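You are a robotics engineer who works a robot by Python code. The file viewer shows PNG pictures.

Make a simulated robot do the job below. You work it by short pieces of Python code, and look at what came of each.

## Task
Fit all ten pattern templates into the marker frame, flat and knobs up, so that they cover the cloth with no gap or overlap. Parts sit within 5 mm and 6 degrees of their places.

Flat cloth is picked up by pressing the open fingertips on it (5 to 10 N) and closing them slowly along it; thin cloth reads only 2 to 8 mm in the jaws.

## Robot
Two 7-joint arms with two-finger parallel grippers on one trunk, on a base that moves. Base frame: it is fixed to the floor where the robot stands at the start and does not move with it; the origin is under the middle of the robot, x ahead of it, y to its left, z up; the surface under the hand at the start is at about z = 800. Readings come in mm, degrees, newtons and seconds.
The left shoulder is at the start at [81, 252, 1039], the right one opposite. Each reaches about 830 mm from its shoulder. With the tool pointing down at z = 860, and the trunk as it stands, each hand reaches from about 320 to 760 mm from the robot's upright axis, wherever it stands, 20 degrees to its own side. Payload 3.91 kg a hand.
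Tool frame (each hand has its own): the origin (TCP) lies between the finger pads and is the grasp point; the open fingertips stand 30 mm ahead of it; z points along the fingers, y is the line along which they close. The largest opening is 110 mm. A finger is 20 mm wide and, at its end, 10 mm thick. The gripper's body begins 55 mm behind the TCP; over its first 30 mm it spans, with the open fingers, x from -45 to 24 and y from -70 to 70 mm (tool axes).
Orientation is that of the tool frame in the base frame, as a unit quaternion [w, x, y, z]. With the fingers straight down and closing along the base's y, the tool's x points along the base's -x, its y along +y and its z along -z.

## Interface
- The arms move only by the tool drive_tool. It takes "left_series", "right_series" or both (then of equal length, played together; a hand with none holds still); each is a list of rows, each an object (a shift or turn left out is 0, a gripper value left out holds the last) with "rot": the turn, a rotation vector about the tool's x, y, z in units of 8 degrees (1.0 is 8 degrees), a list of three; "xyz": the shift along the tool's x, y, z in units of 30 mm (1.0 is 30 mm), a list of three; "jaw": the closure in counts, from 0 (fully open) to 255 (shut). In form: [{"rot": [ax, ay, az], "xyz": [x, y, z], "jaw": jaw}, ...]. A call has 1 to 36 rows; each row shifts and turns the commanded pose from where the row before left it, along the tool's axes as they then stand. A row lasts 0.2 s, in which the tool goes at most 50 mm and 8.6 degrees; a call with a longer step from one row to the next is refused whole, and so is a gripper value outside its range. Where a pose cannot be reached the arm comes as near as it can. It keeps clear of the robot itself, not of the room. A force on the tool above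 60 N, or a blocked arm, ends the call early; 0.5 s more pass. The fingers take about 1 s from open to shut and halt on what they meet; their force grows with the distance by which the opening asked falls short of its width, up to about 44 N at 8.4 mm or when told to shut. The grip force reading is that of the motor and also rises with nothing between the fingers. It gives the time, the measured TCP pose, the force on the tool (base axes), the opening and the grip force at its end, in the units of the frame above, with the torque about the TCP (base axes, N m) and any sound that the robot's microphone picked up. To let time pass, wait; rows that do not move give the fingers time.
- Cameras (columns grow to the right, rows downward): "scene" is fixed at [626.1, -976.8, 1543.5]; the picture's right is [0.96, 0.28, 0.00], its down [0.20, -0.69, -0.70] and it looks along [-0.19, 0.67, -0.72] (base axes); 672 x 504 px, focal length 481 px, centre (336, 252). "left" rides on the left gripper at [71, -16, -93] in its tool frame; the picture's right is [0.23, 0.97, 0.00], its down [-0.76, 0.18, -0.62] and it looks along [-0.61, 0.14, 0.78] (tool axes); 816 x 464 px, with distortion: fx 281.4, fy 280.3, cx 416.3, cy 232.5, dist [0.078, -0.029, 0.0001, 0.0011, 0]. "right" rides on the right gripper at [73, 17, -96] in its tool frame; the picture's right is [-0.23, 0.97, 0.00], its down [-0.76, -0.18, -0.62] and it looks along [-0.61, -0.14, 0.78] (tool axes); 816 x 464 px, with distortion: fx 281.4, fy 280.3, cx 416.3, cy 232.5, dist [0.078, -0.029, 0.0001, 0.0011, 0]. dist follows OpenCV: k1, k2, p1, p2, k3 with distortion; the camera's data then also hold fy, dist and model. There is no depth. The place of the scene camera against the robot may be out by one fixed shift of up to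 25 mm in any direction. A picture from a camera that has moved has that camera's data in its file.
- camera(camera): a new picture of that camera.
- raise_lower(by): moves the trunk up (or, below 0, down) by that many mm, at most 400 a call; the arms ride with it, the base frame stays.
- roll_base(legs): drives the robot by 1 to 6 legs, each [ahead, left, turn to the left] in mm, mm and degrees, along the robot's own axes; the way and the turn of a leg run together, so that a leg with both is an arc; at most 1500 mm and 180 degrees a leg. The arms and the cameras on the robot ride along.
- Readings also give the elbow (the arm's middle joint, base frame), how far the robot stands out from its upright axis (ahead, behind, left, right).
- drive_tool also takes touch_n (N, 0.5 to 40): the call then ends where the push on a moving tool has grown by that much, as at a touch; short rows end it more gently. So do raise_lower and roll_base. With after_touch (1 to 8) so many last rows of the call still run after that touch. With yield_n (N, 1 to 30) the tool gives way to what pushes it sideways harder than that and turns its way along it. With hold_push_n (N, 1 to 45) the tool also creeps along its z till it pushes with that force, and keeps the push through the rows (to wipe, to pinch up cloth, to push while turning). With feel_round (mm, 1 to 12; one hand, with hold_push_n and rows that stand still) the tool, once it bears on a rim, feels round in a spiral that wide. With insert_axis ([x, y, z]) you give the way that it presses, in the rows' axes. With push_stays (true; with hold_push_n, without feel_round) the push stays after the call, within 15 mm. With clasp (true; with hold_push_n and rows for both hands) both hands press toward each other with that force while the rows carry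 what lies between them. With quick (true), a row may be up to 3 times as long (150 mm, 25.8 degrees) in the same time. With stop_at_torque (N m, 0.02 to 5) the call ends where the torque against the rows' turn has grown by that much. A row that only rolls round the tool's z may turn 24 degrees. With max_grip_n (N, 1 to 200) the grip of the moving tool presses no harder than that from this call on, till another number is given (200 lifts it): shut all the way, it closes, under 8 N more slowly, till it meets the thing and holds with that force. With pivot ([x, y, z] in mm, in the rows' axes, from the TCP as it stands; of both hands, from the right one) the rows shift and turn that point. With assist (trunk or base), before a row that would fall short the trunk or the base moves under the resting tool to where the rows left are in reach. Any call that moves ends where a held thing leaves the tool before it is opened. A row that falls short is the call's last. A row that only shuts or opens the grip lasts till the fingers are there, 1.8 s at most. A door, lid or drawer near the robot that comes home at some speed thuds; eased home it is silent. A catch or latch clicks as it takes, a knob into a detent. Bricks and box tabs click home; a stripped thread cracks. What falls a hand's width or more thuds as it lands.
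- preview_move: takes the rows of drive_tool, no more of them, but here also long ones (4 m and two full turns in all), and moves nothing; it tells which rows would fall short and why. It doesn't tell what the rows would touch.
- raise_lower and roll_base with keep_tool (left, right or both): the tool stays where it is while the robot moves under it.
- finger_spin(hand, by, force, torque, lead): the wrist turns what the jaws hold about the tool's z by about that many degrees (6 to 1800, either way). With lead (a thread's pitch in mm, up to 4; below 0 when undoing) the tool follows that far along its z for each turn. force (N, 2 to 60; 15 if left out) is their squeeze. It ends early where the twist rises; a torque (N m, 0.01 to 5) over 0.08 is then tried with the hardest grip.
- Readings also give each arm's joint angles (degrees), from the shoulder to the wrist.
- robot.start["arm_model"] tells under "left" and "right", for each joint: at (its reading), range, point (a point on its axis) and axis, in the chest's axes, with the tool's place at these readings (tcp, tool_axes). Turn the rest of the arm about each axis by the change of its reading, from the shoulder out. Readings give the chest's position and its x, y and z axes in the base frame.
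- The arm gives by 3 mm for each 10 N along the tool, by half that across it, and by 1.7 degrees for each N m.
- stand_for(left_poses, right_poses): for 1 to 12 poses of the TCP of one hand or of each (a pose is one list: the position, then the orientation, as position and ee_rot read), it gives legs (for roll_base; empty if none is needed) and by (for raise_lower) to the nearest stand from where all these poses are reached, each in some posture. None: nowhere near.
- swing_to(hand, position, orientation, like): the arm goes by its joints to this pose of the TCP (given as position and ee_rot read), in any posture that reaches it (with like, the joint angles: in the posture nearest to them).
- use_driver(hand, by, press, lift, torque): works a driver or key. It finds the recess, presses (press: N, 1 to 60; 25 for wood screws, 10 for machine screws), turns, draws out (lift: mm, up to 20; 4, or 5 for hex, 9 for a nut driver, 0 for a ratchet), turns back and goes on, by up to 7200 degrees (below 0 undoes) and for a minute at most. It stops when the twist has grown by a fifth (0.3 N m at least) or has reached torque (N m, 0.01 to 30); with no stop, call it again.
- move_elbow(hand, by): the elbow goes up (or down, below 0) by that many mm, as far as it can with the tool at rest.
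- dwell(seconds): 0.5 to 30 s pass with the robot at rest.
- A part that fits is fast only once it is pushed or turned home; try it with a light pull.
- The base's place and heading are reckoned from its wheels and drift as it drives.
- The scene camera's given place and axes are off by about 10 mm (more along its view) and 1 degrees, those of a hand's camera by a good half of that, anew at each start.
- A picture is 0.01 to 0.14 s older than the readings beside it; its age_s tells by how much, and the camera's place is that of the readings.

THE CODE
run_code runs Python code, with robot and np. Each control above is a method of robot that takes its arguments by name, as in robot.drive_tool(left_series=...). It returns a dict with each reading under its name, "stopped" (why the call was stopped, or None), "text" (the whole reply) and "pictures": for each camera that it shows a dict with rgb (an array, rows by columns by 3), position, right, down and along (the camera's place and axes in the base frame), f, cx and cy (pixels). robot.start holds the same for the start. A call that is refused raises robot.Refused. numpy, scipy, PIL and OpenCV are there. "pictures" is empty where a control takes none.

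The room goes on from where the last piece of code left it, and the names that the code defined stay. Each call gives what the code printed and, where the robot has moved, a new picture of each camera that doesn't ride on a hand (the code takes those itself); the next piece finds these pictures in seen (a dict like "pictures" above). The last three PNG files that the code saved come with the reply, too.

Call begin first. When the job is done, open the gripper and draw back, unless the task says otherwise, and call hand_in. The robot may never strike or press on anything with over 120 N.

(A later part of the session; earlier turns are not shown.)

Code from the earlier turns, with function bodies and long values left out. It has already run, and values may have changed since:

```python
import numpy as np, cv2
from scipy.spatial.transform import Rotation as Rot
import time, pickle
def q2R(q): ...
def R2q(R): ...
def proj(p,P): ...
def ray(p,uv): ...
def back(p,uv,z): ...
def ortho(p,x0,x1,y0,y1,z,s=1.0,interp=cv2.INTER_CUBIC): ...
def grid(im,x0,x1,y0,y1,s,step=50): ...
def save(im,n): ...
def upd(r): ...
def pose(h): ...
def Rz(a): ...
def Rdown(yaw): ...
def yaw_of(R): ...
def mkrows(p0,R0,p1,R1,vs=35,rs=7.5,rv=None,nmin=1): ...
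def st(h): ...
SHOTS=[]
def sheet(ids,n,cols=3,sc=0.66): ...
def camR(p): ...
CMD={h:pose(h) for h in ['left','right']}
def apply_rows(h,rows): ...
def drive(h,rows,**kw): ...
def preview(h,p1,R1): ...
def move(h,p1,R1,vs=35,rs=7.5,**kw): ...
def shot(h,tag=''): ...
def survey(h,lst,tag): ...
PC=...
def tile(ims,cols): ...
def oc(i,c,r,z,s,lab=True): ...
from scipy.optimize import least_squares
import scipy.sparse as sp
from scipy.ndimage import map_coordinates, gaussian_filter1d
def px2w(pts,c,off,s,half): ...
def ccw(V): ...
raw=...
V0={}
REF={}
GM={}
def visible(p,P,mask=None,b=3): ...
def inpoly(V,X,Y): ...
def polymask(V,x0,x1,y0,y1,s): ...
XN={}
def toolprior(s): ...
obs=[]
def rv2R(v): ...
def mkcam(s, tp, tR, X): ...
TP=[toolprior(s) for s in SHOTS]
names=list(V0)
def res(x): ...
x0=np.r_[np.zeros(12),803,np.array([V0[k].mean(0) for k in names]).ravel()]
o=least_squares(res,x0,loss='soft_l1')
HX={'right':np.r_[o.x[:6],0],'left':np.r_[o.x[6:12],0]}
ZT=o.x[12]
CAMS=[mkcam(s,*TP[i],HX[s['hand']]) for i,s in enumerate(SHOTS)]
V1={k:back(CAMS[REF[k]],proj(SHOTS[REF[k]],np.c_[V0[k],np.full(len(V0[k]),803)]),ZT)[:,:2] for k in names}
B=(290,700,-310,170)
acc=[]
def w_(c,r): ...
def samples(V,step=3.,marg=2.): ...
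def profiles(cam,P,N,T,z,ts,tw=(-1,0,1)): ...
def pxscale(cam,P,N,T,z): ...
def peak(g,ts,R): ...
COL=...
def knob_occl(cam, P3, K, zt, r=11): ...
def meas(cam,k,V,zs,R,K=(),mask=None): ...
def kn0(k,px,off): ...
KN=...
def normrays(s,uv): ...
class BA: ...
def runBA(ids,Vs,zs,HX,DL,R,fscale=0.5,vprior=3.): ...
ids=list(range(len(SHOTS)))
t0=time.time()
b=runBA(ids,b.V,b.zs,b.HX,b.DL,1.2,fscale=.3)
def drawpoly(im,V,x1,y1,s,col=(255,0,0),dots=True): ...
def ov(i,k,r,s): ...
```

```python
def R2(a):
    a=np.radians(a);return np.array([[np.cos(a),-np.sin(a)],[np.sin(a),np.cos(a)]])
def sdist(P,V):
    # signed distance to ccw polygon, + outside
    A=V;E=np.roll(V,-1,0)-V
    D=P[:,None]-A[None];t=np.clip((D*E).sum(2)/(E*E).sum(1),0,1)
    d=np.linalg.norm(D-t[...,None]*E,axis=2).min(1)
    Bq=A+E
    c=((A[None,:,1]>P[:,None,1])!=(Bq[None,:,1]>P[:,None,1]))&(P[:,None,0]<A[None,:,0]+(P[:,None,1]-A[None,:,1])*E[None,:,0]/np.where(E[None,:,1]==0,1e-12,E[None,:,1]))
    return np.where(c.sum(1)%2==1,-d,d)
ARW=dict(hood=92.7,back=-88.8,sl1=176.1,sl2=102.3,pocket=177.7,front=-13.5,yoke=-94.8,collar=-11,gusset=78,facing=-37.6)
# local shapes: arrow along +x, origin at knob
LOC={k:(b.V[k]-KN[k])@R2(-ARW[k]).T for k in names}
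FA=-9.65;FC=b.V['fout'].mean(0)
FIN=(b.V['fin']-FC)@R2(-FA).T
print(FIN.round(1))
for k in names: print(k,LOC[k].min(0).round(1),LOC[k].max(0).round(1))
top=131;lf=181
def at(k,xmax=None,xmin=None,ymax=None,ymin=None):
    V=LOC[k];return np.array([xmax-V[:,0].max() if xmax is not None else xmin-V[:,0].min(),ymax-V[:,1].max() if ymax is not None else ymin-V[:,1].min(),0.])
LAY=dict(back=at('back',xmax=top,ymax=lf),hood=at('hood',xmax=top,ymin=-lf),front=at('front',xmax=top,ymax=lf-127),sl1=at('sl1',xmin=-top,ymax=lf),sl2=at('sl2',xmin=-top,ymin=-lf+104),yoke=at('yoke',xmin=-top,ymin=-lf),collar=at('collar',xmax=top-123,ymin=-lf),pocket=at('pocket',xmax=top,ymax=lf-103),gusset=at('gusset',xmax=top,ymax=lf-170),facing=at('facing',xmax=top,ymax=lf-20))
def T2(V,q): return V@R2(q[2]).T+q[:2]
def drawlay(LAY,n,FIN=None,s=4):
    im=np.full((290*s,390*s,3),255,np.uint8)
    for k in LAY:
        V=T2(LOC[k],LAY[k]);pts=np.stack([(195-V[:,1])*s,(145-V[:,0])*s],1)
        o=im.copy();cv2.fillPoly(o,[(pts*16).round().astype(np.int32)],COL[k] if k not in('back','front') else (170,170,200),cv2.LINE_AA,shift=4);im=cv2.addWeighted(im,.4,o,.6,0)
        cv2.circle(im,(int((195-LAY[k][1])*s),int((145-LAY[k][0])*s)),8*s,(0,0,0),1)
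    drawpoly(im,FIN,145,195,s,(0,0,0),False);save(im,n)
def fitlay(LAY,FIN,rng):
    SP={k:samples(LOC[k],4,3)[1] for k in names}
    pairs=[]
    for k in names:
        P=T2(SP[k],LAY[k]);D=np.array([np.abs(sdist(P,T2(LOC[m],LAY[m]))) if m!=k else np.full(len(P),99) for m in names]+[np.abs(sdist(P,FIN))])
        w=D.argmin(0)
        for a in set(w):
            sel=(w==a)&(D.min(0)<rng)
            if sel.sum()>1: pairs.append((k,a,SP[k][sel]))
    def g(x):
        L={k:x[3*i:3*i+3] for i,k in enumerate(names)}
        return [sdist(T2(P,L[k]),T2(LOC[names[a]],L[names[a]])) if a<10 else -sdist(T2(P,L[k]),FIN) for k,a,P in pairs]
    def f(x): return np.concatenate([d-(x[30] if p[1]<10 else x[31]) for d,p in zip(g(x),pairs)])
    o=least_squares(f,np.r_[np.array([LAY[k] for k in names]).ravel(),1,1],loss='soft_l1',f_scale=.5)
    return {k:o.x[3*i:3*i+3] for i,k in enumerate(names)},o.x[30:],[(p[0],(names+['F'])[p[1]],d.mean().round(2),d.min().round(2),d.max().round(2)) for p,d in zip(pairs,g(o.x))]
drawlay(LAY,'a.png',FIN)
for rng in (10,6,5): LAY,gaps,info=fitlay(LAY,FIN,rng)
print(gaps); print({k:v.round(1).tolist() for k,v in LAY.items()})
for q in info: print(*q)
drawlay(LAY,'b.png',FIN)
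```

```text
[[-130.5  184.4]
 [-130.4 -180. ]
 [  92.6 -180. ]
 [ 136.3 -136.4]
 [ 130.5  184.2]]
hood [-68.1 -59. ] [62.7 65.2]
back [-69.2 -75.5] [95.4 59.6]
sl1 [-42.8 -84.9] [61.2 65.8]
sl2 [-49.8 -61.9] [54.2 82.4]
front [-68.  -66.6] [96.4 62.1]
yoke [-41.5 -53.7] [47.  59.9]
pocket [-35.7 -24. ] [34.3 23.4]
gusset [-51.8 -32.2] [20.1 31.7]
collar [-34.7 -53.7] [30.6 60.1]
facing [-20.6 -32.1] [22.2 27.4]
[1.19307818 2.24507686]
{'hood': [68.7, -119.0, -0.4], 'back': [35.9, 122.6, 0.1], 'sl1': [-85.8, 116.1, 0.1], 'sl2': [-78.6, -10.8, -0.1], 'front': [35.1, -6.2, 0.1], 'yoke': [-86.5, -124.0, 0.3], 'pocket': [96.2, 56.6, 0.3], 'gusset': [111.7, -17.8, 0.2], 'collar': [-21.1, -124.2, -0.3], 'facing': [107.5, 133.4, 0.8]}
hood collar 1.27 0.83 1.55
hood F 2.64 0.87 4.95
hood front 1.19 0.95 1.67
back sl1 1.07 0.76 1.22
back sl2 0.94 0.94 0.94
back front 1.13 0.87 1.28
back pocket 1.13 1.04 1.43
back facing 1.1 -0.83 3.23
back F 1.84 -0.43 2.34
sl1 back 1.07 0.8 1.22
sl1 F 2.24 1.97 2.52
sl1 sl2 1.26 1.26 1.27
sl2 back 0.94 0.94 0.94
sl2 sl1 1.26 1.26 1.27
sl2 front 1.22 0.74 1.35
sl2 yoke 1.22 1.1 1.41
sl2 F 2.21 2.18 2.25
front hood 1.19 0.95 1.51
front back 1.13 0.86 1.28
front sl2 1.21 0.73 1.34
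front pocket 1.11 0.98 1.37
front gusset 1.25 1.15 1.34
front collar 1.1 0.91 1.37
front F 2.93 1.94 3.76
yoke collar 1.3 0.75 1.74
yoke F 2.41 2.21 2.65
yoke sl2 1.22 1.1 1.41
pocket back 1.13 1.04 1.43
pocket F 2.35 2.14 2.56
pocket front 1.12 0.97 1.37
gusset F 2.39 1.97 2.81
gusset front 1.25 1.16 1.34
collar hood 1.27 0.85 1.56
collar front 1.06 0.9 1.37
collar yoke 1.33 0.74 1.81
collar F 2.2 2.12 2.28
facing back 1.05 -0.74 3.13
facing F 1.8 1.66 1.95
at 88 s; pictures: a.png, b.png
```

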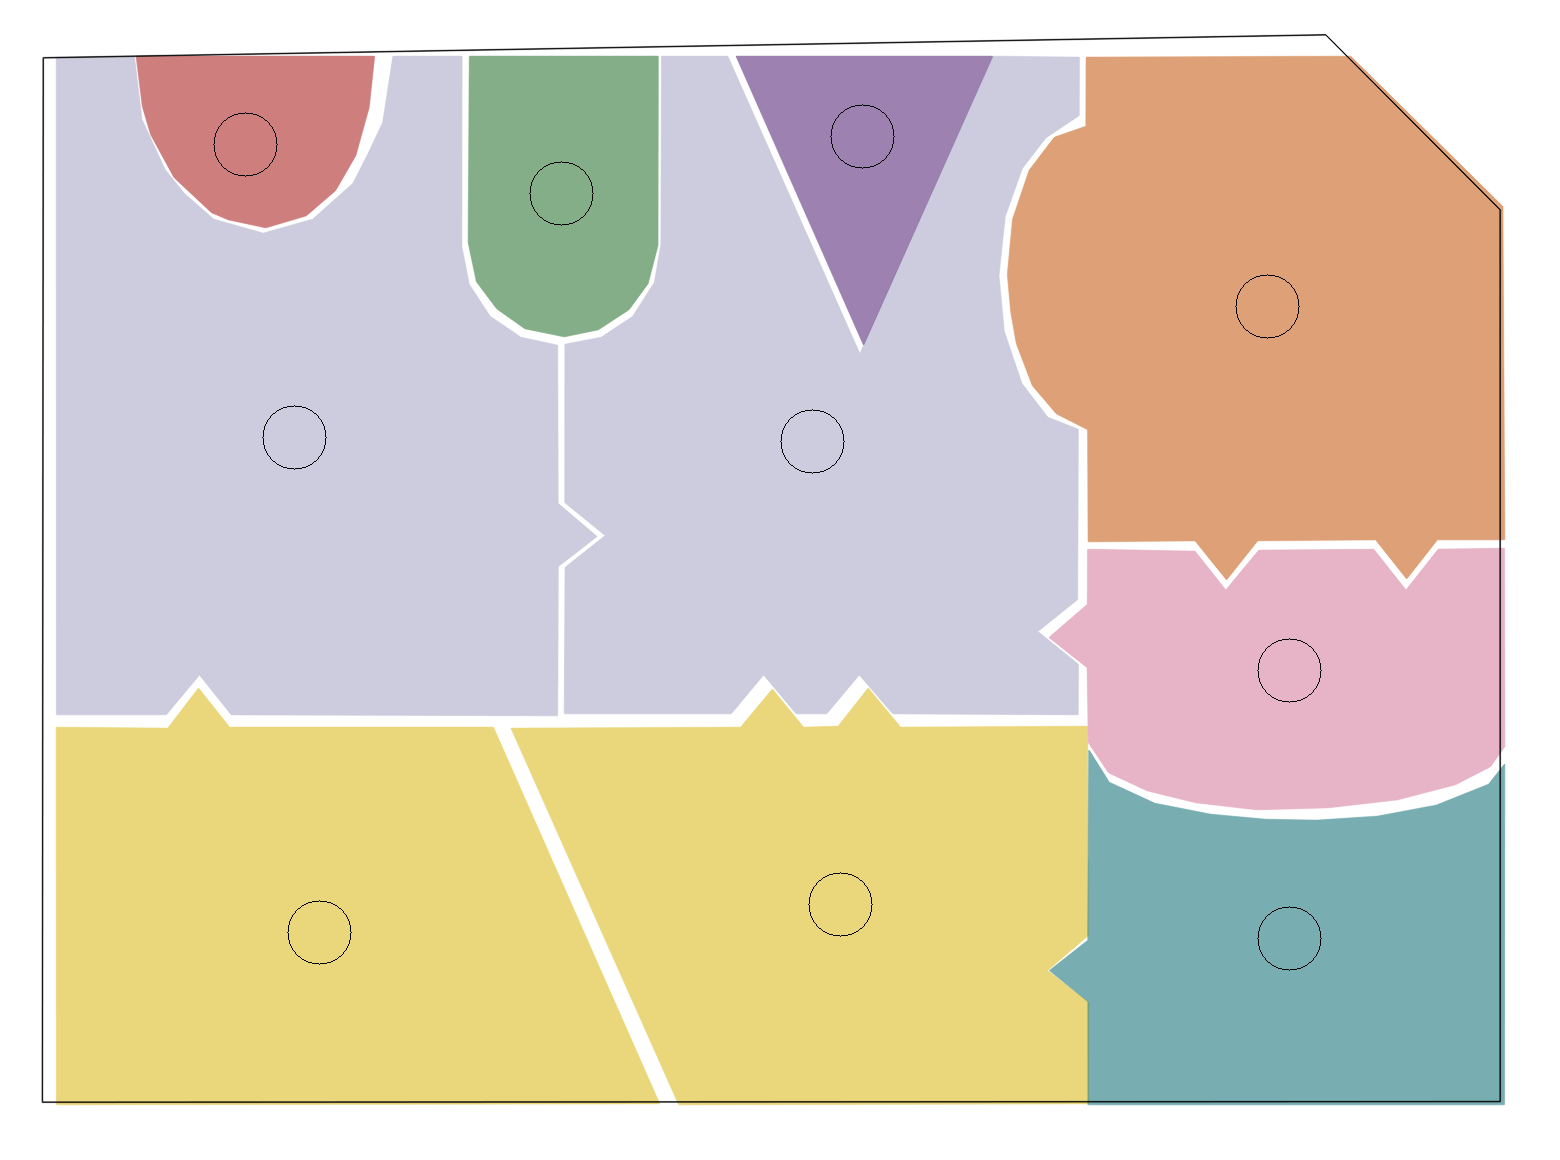

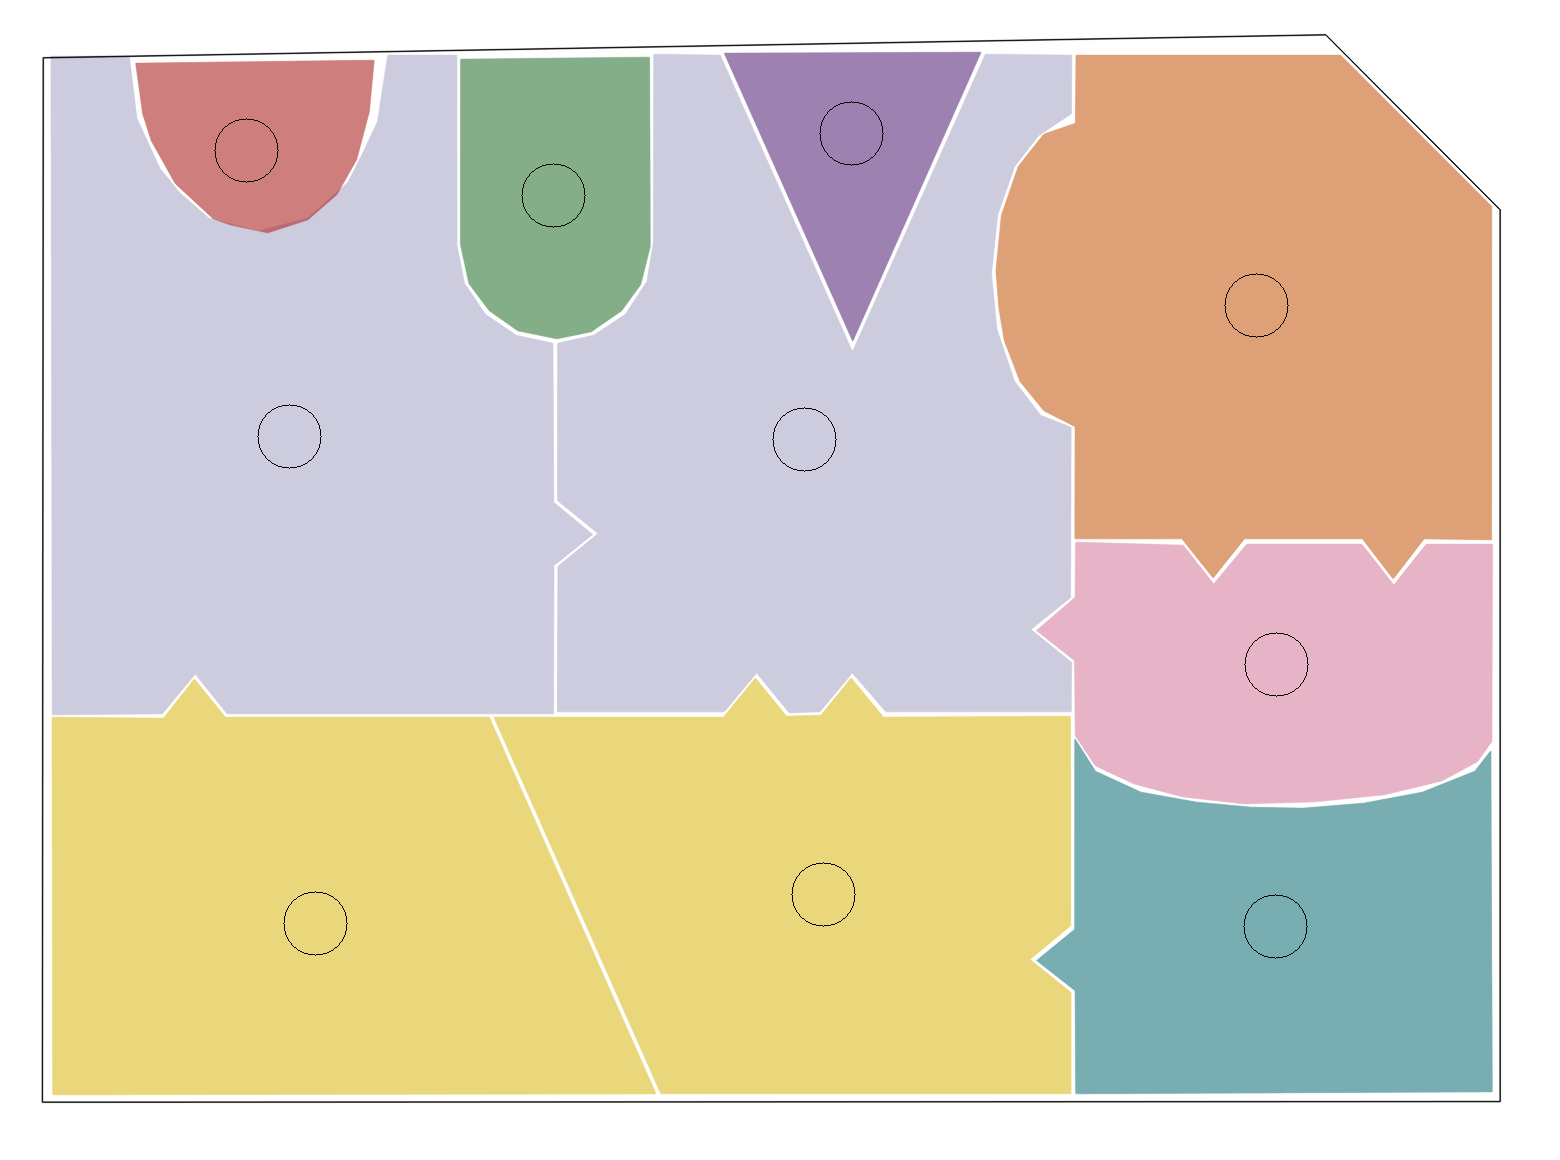

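```python
n0=len(SHOTS)
def yawmove(h,p,a,**kw):
    # move to p with yaw a (continuous yaw bookkeeping)
    p0,R0=CMD[h]; d=a-YAW[h]
    rows=mkrows(p0,R0,np.array(p,float),None,rv=np.radians([0,0,-d]),vs=kw.pop('vs',35),rs=kw.pop('rs',8))
    for i in range(0,len(rows),36):
        r=drive(h,rows[i:i+36],**kw)
    YAW[h]=a
survey('right',[(470,-120,980,0),(560,-180,930,100),(590,-200,910,170),(650,-195,920,180),(660,-90,920,180),(600,-70,910,170),(610,30,910,170),(590,40,900,110),(520,90,910,100),(420,70,910,130),(420,70,900,60),(380,0,900,-10),(350,-120,900,-10),(350,-200,900,-50),(450,-220,900,-90),(550,-230,900,-100),(610,-600,920,-90),(610,-600,920,-150)],'R3')
sheet(range(n0,len(SHOTS)),'a.png')
```

```text
40 (470, -120, 980, 0) rd-cmd [-0.5 -1.7  0.2] [-0.11 -0.34  0.46] q [139, 33, -86, 107, 106, -98, 75]
41 (560, -180, 930, 100) rd-cmd [ 1.2 -2.6  0.1] [ 0.04 -0.48  0.14] q [130, 35, -85, 91, 95, -99, -44]
42 (590, -200, 910, 170) rd-cmd [ 1.  -2.1  0.3] [-0.02 -0.23  0.36] q [128, 34, -84, 84, 92, -98, -120]
43 (650, -195, 920, 180) rd-cmd [ 0.5 -3.6 -1.8] [-0.34 -0.23  0.23] q [128, 25, -84, 64, 90, -98, -141]
44 (660, -90, 920, 180) rd-cmd [ 1.9 -2.9 -0.3] [-0.34 -0.34  0.  ] q [129, 8, -85, 50, 90, -98, -138]
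45 (600, -70, 910, 170) rd-cmd [ 0.6 -1.4  1.5] [-0.36 -0.2  -0.1 ] q [127, 15, -85, 72, 91, -97, -113]
46 (610, 30, 910, 170) rd-cmd [-1.3 -3.3 -0.4] [-0.35 -0.08  0.02] q [127, -3, -84, 52, 89, -97, -114]
47 (590, 40, 900, 110) rd-cmd [ 1.9 -3.5 -0.2] [-0.13 -0.19 -0.05] q [127, -2, -86, 58, 90, -96, -50]
48 (520, 90, 910, 100) rd-cmd [ 0.9 -1.7  0. ] [-0.35 -0.6  -0.02] q [127, -4, -84, 70, 91, -97, -25]
49 (420, 70, 910, 130) rd-cmd [ 2.5 -1.5 -1.9] [ 0.01 -0.26  0.2 ] q [127, 3, -83, 97, 94, -97, -36]
50 (420, 70, 900, 60) rd-cmd [ 2.  -2.2 -0.5] [-0.23 -0.53 -0.41] q [128, 3, -85, 97, 94, -95, 35]
51 (380, 0, 900, -10) rd-cmd [ 0.8 -3.3 -1.1] [-0.15 -0.45  0.02] q [130, 15, -86, 115, 97, -93, 111]
52 (350, -120, 900, -10) rd-cmd [ 1.3 -0.9  0.2] [ 0.09 -0.24  0.24] q [130, 37, -85, 134, 100, -93, 107]
53 (350, -200, 900, -50) rd-cmd [ 1.9 -0.3  0.2] [-0.3  -0.37 -0.05] q [131, 54, -85, 139, 100, -94, 136]
54 (450, -220, 900, -90) rd-cmd [ 0.7 -3.3 -0.1] [-0.16 -0.32  0.  ] q [132, 52, -89, 120, 98, -94, 158]
55 (550, -230, 900, -100) rd-cmd [ 2.3 -0.6  0.5] [0.   0.   0.02] q [130, 43, -90, 96, 95, -94, 153]
56 (610, -600, 920, -90) rd-cmd [-0.5 -2.8  2.1] [0.   0.   0.24] q [132, 45, -89, 24, 87, -98, 69]
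57 (610, -600, 920, -150) rd-cmd [ 1.  -2.3  2.1] [-0.33 -0.09  0.13] q [130, 44, -87, 23, 85, -97, 128]
at 120 s; pictures: scene, a.png
```

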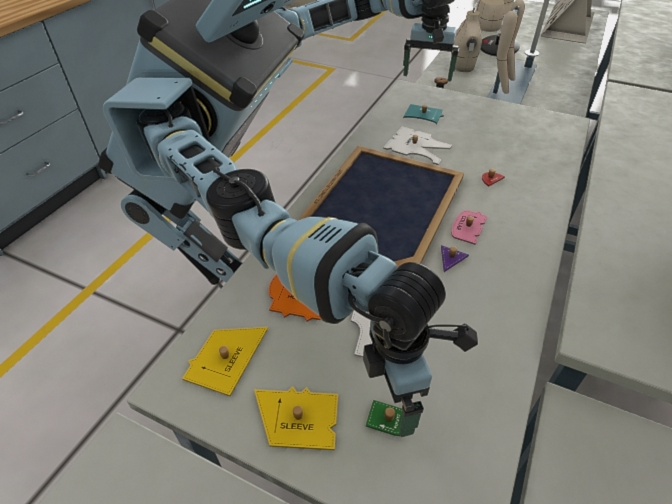

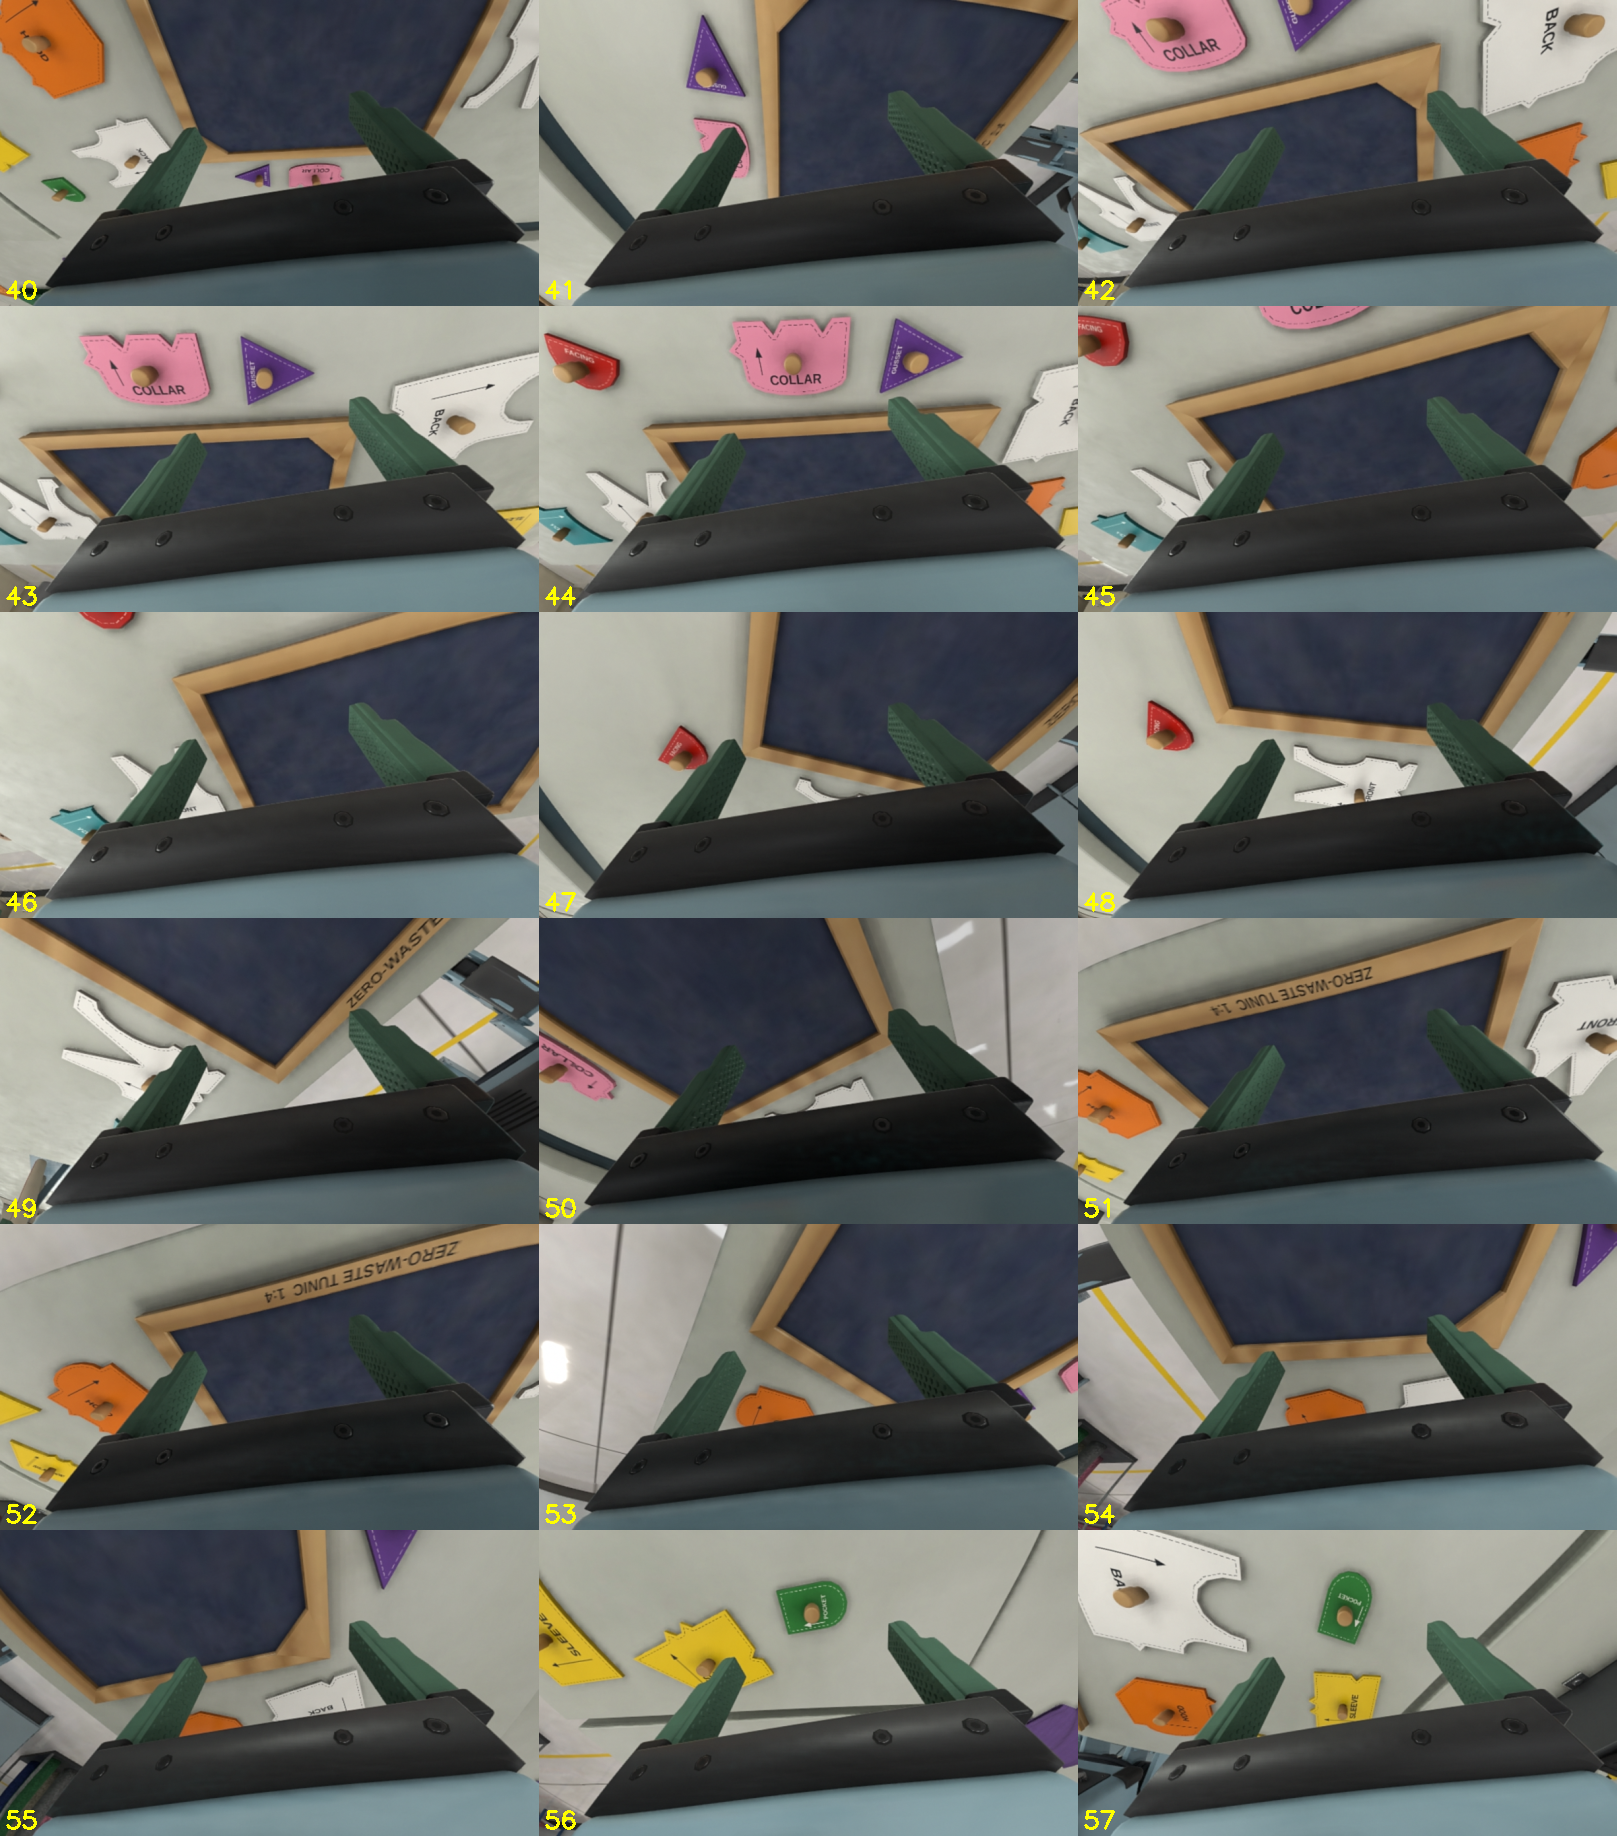

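```python
pickle.dump(SHOTS,open('shots.pkl','wb'))
TP=[toolprior(s) for s in SHOTS]
def meas(cam,k,V,zs,R,K=(),mask=None):
    fr=k in('fin','fout')
    j,P,N,T=samples(V,step=6 if fr else 3,marg=5 if fr else 2)
    if k=='fin': N=-N
    z=np.full(len(P),zs['f'] if fr else zs['t']); lev=np.full(len(P),1 if fr else 0)
    fac=((cam['position'][:2]-P)*N).sum(1)/(cam['position'][2]-z)
    ok=fac<(0.01 if fr else 0.04)
    P3=np.c_[P,z]
    ok&=visible(cam,P3,mask,b=5)&~knob_occl(cam,P3,K,zs['t'])
    ok&=np.linalg.norm(P-cam['position'][:2],axis=1)<1.4*(cam['position'][2]-z)
    if ok.sum()==0: return None
    j,P,N,T,z,lev=j[ok],P[ok],N[ok],T[ok],z[ok],lev[ok]
    sc=pxscale(cam,P,N,T,z)
    ts=np.arange(-R-2.4,R+2.41,0.2); pr=profiles(cam,P,N,T,z,ts)
    col=np.array(COL[k],float); bg=np.array((50,54,72.) if k=='fin' else (165,168,158.))
    d=(col-bg)/np.linalg.norm(col-bg)
    g=-gaussian_filter1d(pr@d,1.5,axis=1,order=1)/0.2
    if k in('back','front'): g=g*np.clip(1+ts[None]/8,0.5,1.2) if R>2 else g
    t,b,ok=peak(g,ts,R)
    ok&=(b/sc>(6 if k in('back','front','fout') else 9))&(sc>0.6)
    if ok.sum()==0: return None
    Q=P+N*t[:,None]
    uv=proj(cam,np.c_[Q,z])
    return dict(j=j[ok],uv=uv[ok],sc=sc[ok],lev=lev[ok],t=t[ok])
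ids=list(range(len(SHOTS)))
DL={i:b.DL.get(i,np.zeros(6)) for i in ids}
Vs=dict(b.V)
Vs['fin']=T2(np.array([(-130.5,184.3),(-130.5,-180),(92.6,-180),(133.5,-139),(133.5,184.3)]),np.r_[FC,FA])
b=runBA(ids,Vs,b.zs,b.HX,DL,3.5,fscale=.8)
b=runBA(ids,b.V,b.zs,b.HX,b.DL,2.,fscale=.4)
b=runBA(ids,b.V,b.zs,b.HX,b.DL,1.2,fscale=.3)
for a,k in enumerate(b.V):
    print(k,np.bincount(b.A[b.K==k]-b.voff[a],minlength=len(b.V[k])).tolist(),np.median(np.abs(b.r[b.K==k])).round(2))
for k in('fin','fout'):
    V=b.V[k];e=np.roll(V,-1,0)-V;print(V.round(1).tolist(),np.linalg.norm(e,axis=1).round(1),np.degrees(np.arctan2(e[:,1],e[:,0])).round(2))
print([(i,float(np.median(np.abs(b.r[b.I==i])).round(2))) for i in ids if (b.I==i).any()])
def ovf(i,c,r,s):
    im=oc(b.cams[i],c,r,b.zs['f'],s)
    for k in('fin','fout'): drawpoly(im,b.V[k],c[0]+r,c[1]+r,s)
    return im
save(tile([ovf(55,(570,-250),54,5),ovf(42,(570,-250),54,5),ovf(53,(330,-220),54,5),ovf(50,(390,125),54,5),ovf(47,(640,85),54,5),ovf(46,(640,85),54,5)],3),'a.png')
```

```text
n 9120 mad px 0.135 out 0.014 z [799.99 810.09 804.46] HX [-6.16, 0.74, 6.95, -0.37, -0.14, -0.2, 0.0, 14.11, 1.49, -6.17, -0.09, -0.14, -0.13, 0.0]
n 9163 mad px 0.115 out 0.008 z [799.94 810.05 804.46] HX [-6.13, 0.73, 6.97, -0.37, -0.14, -0.2, 0.0, 14.17, 1.36, -6.21, -0.11, -0.15, -0.13, 0.0]
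n 9180 mad px 0.108 out 0.007 z [799.91 810.03 804.46] HX [-6.13, 0.71, 6.97, -0.37, -0.13, -0.2, 0.0, 14.16, 1.32, -6.19, -0.12, -0.15, -0.13, 0.0]
hood [32, 8, 18, 27, 30, 13, 12, 16, 9, 11, 43, 47, 21, 16, 63, 23, 21, 40, 161, 93, 98] 0.1
back [23, 4, 20, 84, 48, 15, 23, 84, 18, 16, 16, 9, 45, 30, 33, 16, 17, 32, 24, 22, 15, 5, 16, 7, 36, 466] 0.08
sl1 [85, 8, 13, 22, 162, 190, 115] 0.1
sl2 [6, 12, 4, 8, 12, 20, 191, 218, 32, 3, 25, 65, 30] 0.12
front [14, 21, 17, 18, 69, 26, 24, 71, 69, 6, 23, 12, 8, 34, 120, 3, 4, 8, 31, 8, 9, 12, 12, 12, 6, 4, 2, 12, 83, 260, 76, 47, 126] 0.08
yoke [81, 2, 8, 8, 8, 6, 4, 4, 3, 0, 76, 6, 12, 37, 102] 0.09
pocket [88, 8, 7, 4, 6, 6, 4, 2, 4, 44, 30] 0.06
gusset [66, 241, 191] 0.09
collar [32, 15, 63, 19, 24, 20, 20, 20, 20, 10, 6, 4, 116, 58, 48, 39, 66, 25, 11, 60, 43] 0.12
facing [2, 18, 24, 4, 10, 9, 2, 0, 0, 0, 129, 13] 0.1
fin [248, 98, 31, 277, 59] 0.11
fout [259, 470, 831, 525] 0.2
[[384.4, 131.6], [323.8, -225.2], [543.7, -262.3], [588.2, -230.6], [641.8, 87.5]] [361.9 223.   54.6 322.6 261.2] [-99.64  -9.58  35.48  80.43 170.28]
[[367.4, 153.6], [299.9, -241.6], [598.1, -292.2], [664.8, 103.2]] [401.  302.4 401.1 301.6] [-99.7   -9.63  80.42 170.38]
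[(0, 0.11), (1, 0.1), (2, 0.09), (3, 0.07), (4, 0.06), (5, 0.09), (6, 0.07), (7, 0.08), (8, 0.15), (9, 0.08), (10, 0.08), (11, 0.09), (12, 0.12), (13, 0.16), (14, 0.18), (15, 0.19), (16, 0.13), (17, 0.12), (18, 0.1), (19, 0.09), (20, 0.1), (21, 0.05), (22, 0.11), (23, 0.07), (24, 0.11), (25, 0.12), (26, 0.16), (27, 0.14), (28, 0.12), (29, 0.08), (30, 0.14), (31, 0.1), (32, 0.19), (33, 0.15), (34, 0.17), (35, 0.16), (36, 0.08), (37, 0.11), (38, 0.18), (39, 0.18), (40, 0.22), (41, 0.14), (42, 0.12), (43, 0.11), (44, 0.09), (45, 0.15), (46, 0.14), (47, 0.12), (48, 0.11), (49, 0.11), (50, 0.17), (51, 0.08), (52, 0.08), (53, 0.11), (54, 0.13), (55, 0.13), (56, 0.08), (57, 0.11)]
at 120 s; pictures: a.png
```

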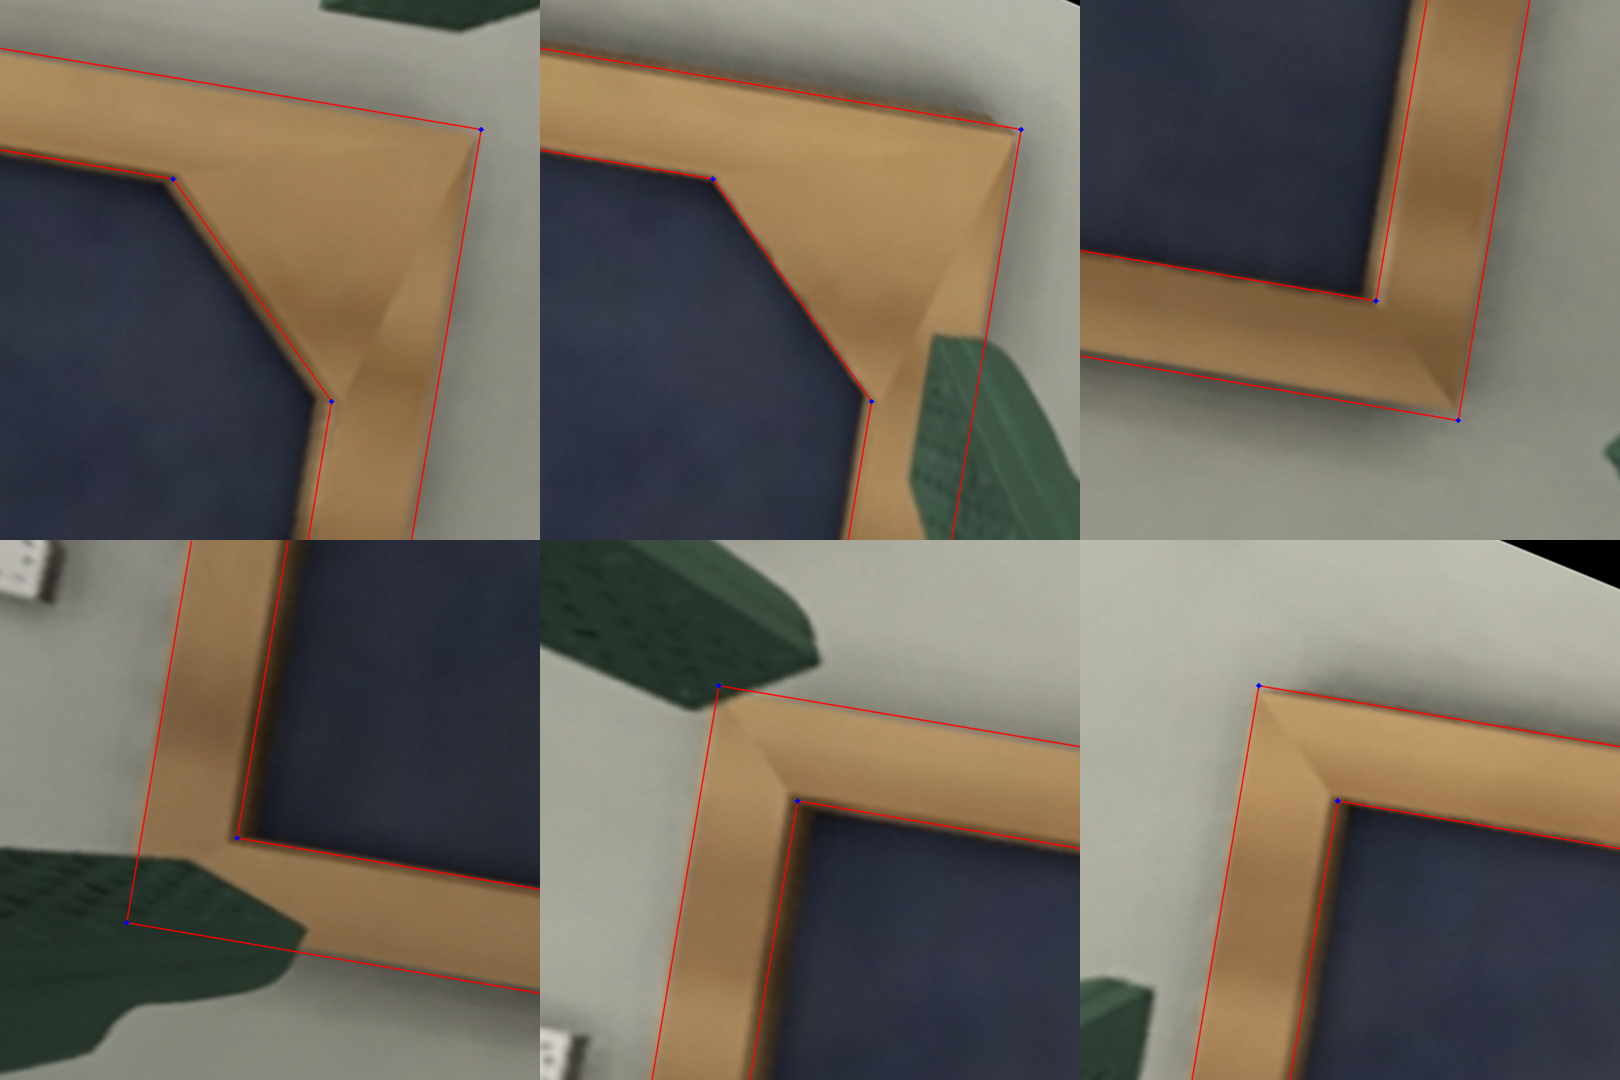

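```python
ZT=b.zs['t'];ZF=b.zs['f']
def sideview(cam,kxy,z0,s=8,w=16,h0=-6,h1=36):
    d=np.r_[kxy-cam['position'][:2],0];d/=np.linalg.norm(d);e=np.array([d[1],-d[0],0])
    U,Hh=np.meshgrid((np.arange(2*w*s)+.5)/s-w,h1-(np.arange((h1-h0)*s)+.5)/s)
    P=np.r_[kxy,z0]+U[...,None]*e+Hh[...,None]*np.array([0,0,1.])
    uv=proj(cam,P).astype(np.float32);return cv2.remap(cam['rgb'],uv[...,0],uv[...,1],cv2.INTER_CUBIC)
# knob silhouettes -> axis xy and radius
def knobfit(k,kxy,cams,z0,mask=None):
    for it in range(3):
        A=[];y=[]
        for cam in cams:
            dist=np.linalg.norm(kxy-cam['position'][:2]);H=cam['position'][2]-z0
            if dist>1.6*H or dist<0.25*H or not visible(cam,np.array([[kxy[0]+a,kxy[1]+c,z0+hh] for a in(-12,12) for c in(-12,12) for hh in(5,25)]),mask).all(): continue
            im=sideview(cam,kxy,z0,s=5,w=14,h0=12,h1=16).astype(float).mean(0)
            d=(kxy-cam['position'][:2])/dist;e=np.array([d[1],-d[0]])
            u=(np.arange(len(im))+.5)/5-14
            g=np.linalg.norm(gaussian_filter1d(im,1.5,axis=0,order=1),axis=1)
            if np.linalg.norm(im[5]-im[-5])>45: continue
            L=u[np.argmax(np.where((u<-4.5)&(u>-11.5),g,0))];Rr=u[np.argmax(np.where((u>4.5)&(u<11.5),g,0))]
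            A+=[[*e,-1],[*e,1]];y+=[L,Rr]
        A=np.array(A);y=np.array(y)
        if len(y)<4: return kxy,None,len(y)
        o=least_squares(lambda x:np.r_[A@x-y,x[:2]/20],[0,0,8],loss='cauchy',f_scale=.3);kxy=kxy+o.x[:2]
    return kxy,o.x[2].round(2),len(y),np.median(np.abs(o.fun)).round(2)
def centroid(V):
    W=np.roll(V,-1,0);c=V[:,0]*W[:,1]-V[:,1]*W[:,0];return ((V+W)*c[:,None]).sum(0)/(3*c.sum())
KN2={}
for k in names:
    r=knobfit(k,KN[k],list(b.cams.values()),ZT);KN2[k]=r[0];print(k,KN[k].round(1),r[0].round(1),r[1:],'centroid',centroid(b.V[k]).round(1))
ims=[]
for k,i in[('back',43),('back',28),('hood',52),('hood',51),('gusset',5),('pocket',5),('collar',50),('facing',44),('sl1',1),('front',51),('yoke',18),('sl2',57)]:
    im=sideview(b.cams[i],KN2[k],ZT).copy();c=b.cams[i]
    for hh in range(0,36,5): cv2.line(im,(0,(36-hh)*8),(20,(36-hh)*8),(255,0,0),1);cv2.putText(im,str(hh),(22,(36-hh)*8),0,.4,(255,0,0))
    cv2.putText(im,'%.2f'%(np.linalg.norm(KN2[k]-c['position'][:2])/(c['position'][2]-ZT-25)),(200,15),0,.5,(255,0,0));ims.append(im)
save(tile(ims,6),'a.png')
```

```text
hood [ 381.7 -380.7] [ 381.3 -381.5] (np.float64(7.9), 4, np.float64(0.2)) centroid [ 381.1 -381.4]
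back [ 566.1 -398.3] [ 565.9 -398.9] (np.float64(7.85), 24, np.float64(0.13)) centroid [ 565.9 -398.7]
sl1 [ 305.3 -562.2] [ 303.1 -562.3] (np.float64(7.85), 14, np.float64(0.1)) centroid [ 303.1 -562.5]
sl2 [ 468.8 -635. ] [ 468.8 -635. ] (None, 2) centroid [ 467.6 -634.4]
front [516.8 229.4] [515.7 227.7] (np.float64(7.8), 6, np.float64(0.08)) centroid [515.7 227.6]
yoke [516.2 399.6] [515.4 404.9] (np.float64(7.75), 4, np.float64(0.15)) centroid [515.6 403.7]
pocket [ 613.8 -597.7] [ 611.1 -597.4] (np.float64(8.0), 4, np.float64(0.1)) centroid [ 611.2 -597.4]
gusset [ 668. -195.] [ 668.  -195.5] (np.float64(7.95), 18, np.float64(0.18)) centroid [ 667.1 -198.9]
collar [694.8 -84.3] [693.5 -85.2] (np.float64(7.74), 12, np.float64(0.15)) centroid [693.4 -85. ]
facing [733.3 122.9] [730.8 119.2] (np.float64(8.25), 8, np.float64(0.18)) centroid [734.7 118.2]
at 120 s; pictures: a.png
```

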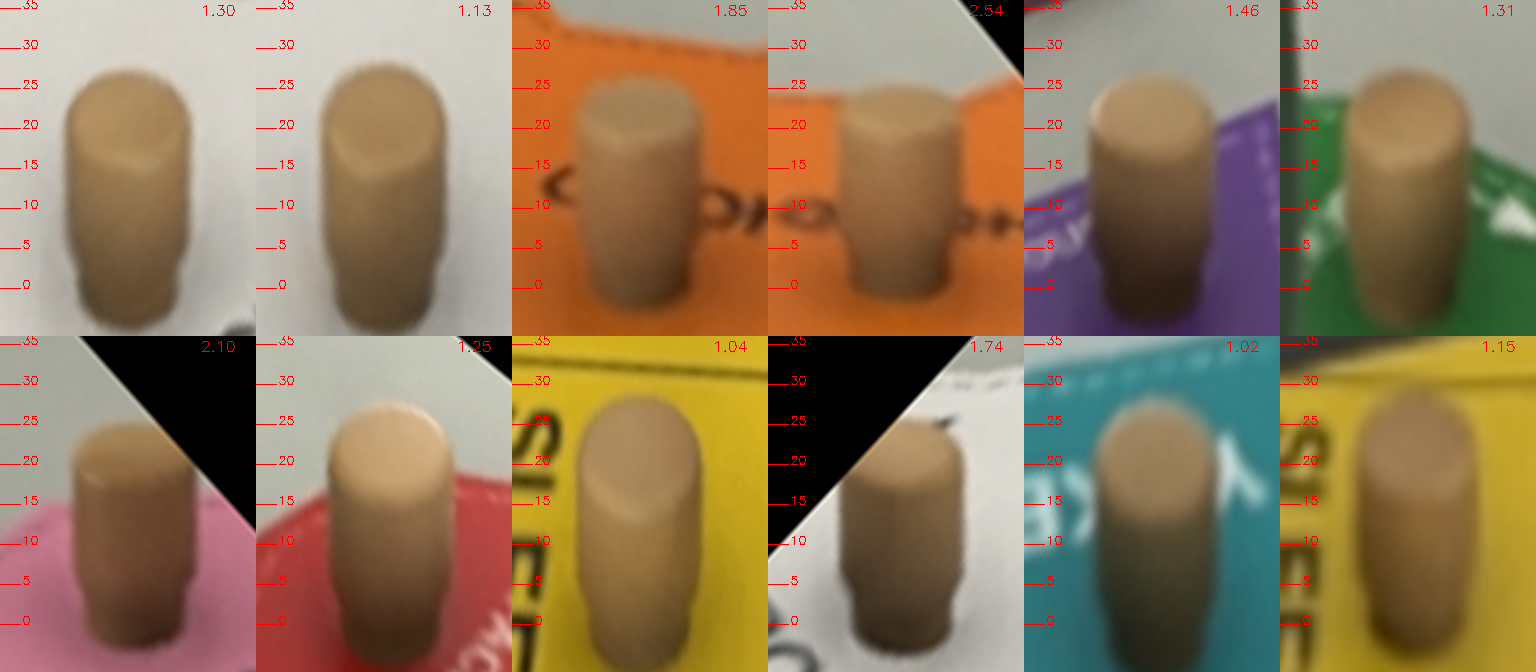

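```python
HX=b.HX
KN=dict(KN2)
for k in ['sl2','yoke','hood']: KN[k]=centroid(b.V[k])
VW={k:v.copy() for k,v in b.V.items()}
def jaw(h,gap,n=1,**kw):
    c=float(np.clip(255*(1-gap/110),0,255))
    return drive(h,[{'jaw':c}]*n,**kw)
def camof(s,D=np.zeros(6)):
    tp,tR=toolprior(s); return mkcam(s,tp+D[:3],rv2R(D[3:])@tR,HX[s['hand']])
def touch(h,dz,step=0.8,f=2.5):
    p,R=CMD[h];n=int(dz/step)
    r=drive(h,[{'xyz':(R.T@np.array([0,0,-step])/30).tolist()}]*n,touch_n=f)
    return r
move('right',[465,-515,900],Rdown(-60))
jaw('right',16); s=shot('right','mask16'); M16R=s
print(st('right'))
jaw('right',0)
move('right',[465,-515,845],Rdown(-60))
s=shot('right','pre'); print(st('right'),camof(s)['tp'])
r=touch('right',26); print(r['text'])
s=shot('right','touch_table'); print(st('right'),camof(s)['tp'])
r=upd(robot.dwell(seconds=1));print(st('right'))
move('right',CMD['right'][0]+[0,0,60],Rdown(-60))
save(np.vstack([cv2.resize(x['rgb'][:330],None,fx=2,fy=2,interpolation=cv2.INTER_CUBIC) for x in (M16R,s)]),'a.png')
```

```text
right p=[ 466.  -515.8  901.2] yaw=-60.26 tilt=0.47 F=[-0.5, -0.1, 0.6] T=[0.01, 0.04, 0.0] gap=16.0 gf=0.0 q=[122, 80, -80, 97, 90, -98, 77] stop=None
right p=[ 465.3 -518.2  844.7] yaw=-60.26 tilt=0.34 F=[-0.6, -1.1, -0.4] T=[-0.02, 0.01, -0.01] gap=0.0 gf=33.8 q=[115, 81, -82, 98, 88, -90, 77] stop=None [ 464.52217571 -518.18786729  846.04570349]
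STOP stopped in row 22 (right hand): the force on the tool changed by as much as was asked; the commanded pose now lies on the row's line, as far along as the tool got
t: 130.6
left_position: [518.6, 330.7, 981.8]
left_ee_rot: [-0.001, 0.709, -0.706, 0.001]
left_wrist_force: [1.1, -0.3, -0.2]
left_ft_torque: [-0.02, -0.02, -0.01]
left_finger_gap: 109.8
left_grasp_force: 0.0
left_joint angles: [128.4, 55.9, -74.9, 98.8, 95.9, -108.5, 134.4]
left_elbow: [288.4, 510.7, 1068.3]
right_position: [466.1, -517.1, 830.6]
right_ee_rot: [0.004, 0.502, 0.865, 0.001]
right_wrist_force: [-0.2, 0.0, -0.8]
right_ft_torque: [-0.01, -0.01, 0.0]
right_finger_gap: 0.0
right_grasp_force: 34.0
right_joint angles: [113.4, 80.8, -82.6, 97.4, 87.9, -87.5, 76.8]
right_elbow: [164.7, -578.6, 1032.3]
right joints allow a turn about the tool's z of: [90.0, -240.0]
trunk travel left (down, up): [-305.0, 209.0]
robot x, y, heading: [3.0, -0.7, 0.2]
stands out: [588.0, 315.0, 585.0, 636.0]
chest position: [64.3, -0.3, 1054.7]
chest axes: [[0.8353, 0.0, -0.5498], [0.0, 1.0, 0.0], [0.5498, 0.0, 0.8353]]
stopped in row 22 (right hand): the force on the tool changed by as much as was asked; the commanded pose now lies on the row's line, as far along as the tool got
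right p=[ 466.1 -517.1  830.6] yaw=-60.26 tilt=0.47 F=[-0.2, 0.0, -0.8] T=[-0.01, -0.01, 0.0] gap=0.0 gf=34.0 q=[113, 81, -83, 97, 88, -88, 77] stop=None [ 465.69461485 -517.8276005   830.24264974]
right p=[ 466.1 -517.1  830.6] yaw=-60.26 tilt=0.47 F=[-0.5, 0.2, -0.4] T=[0.02, 0.02, 0.04] gap=0.0 gf=34.2 q=[113, 81, -83, 97, 88, -88, 77] stop=None
at 132 s; pictures: scene, a.png
```

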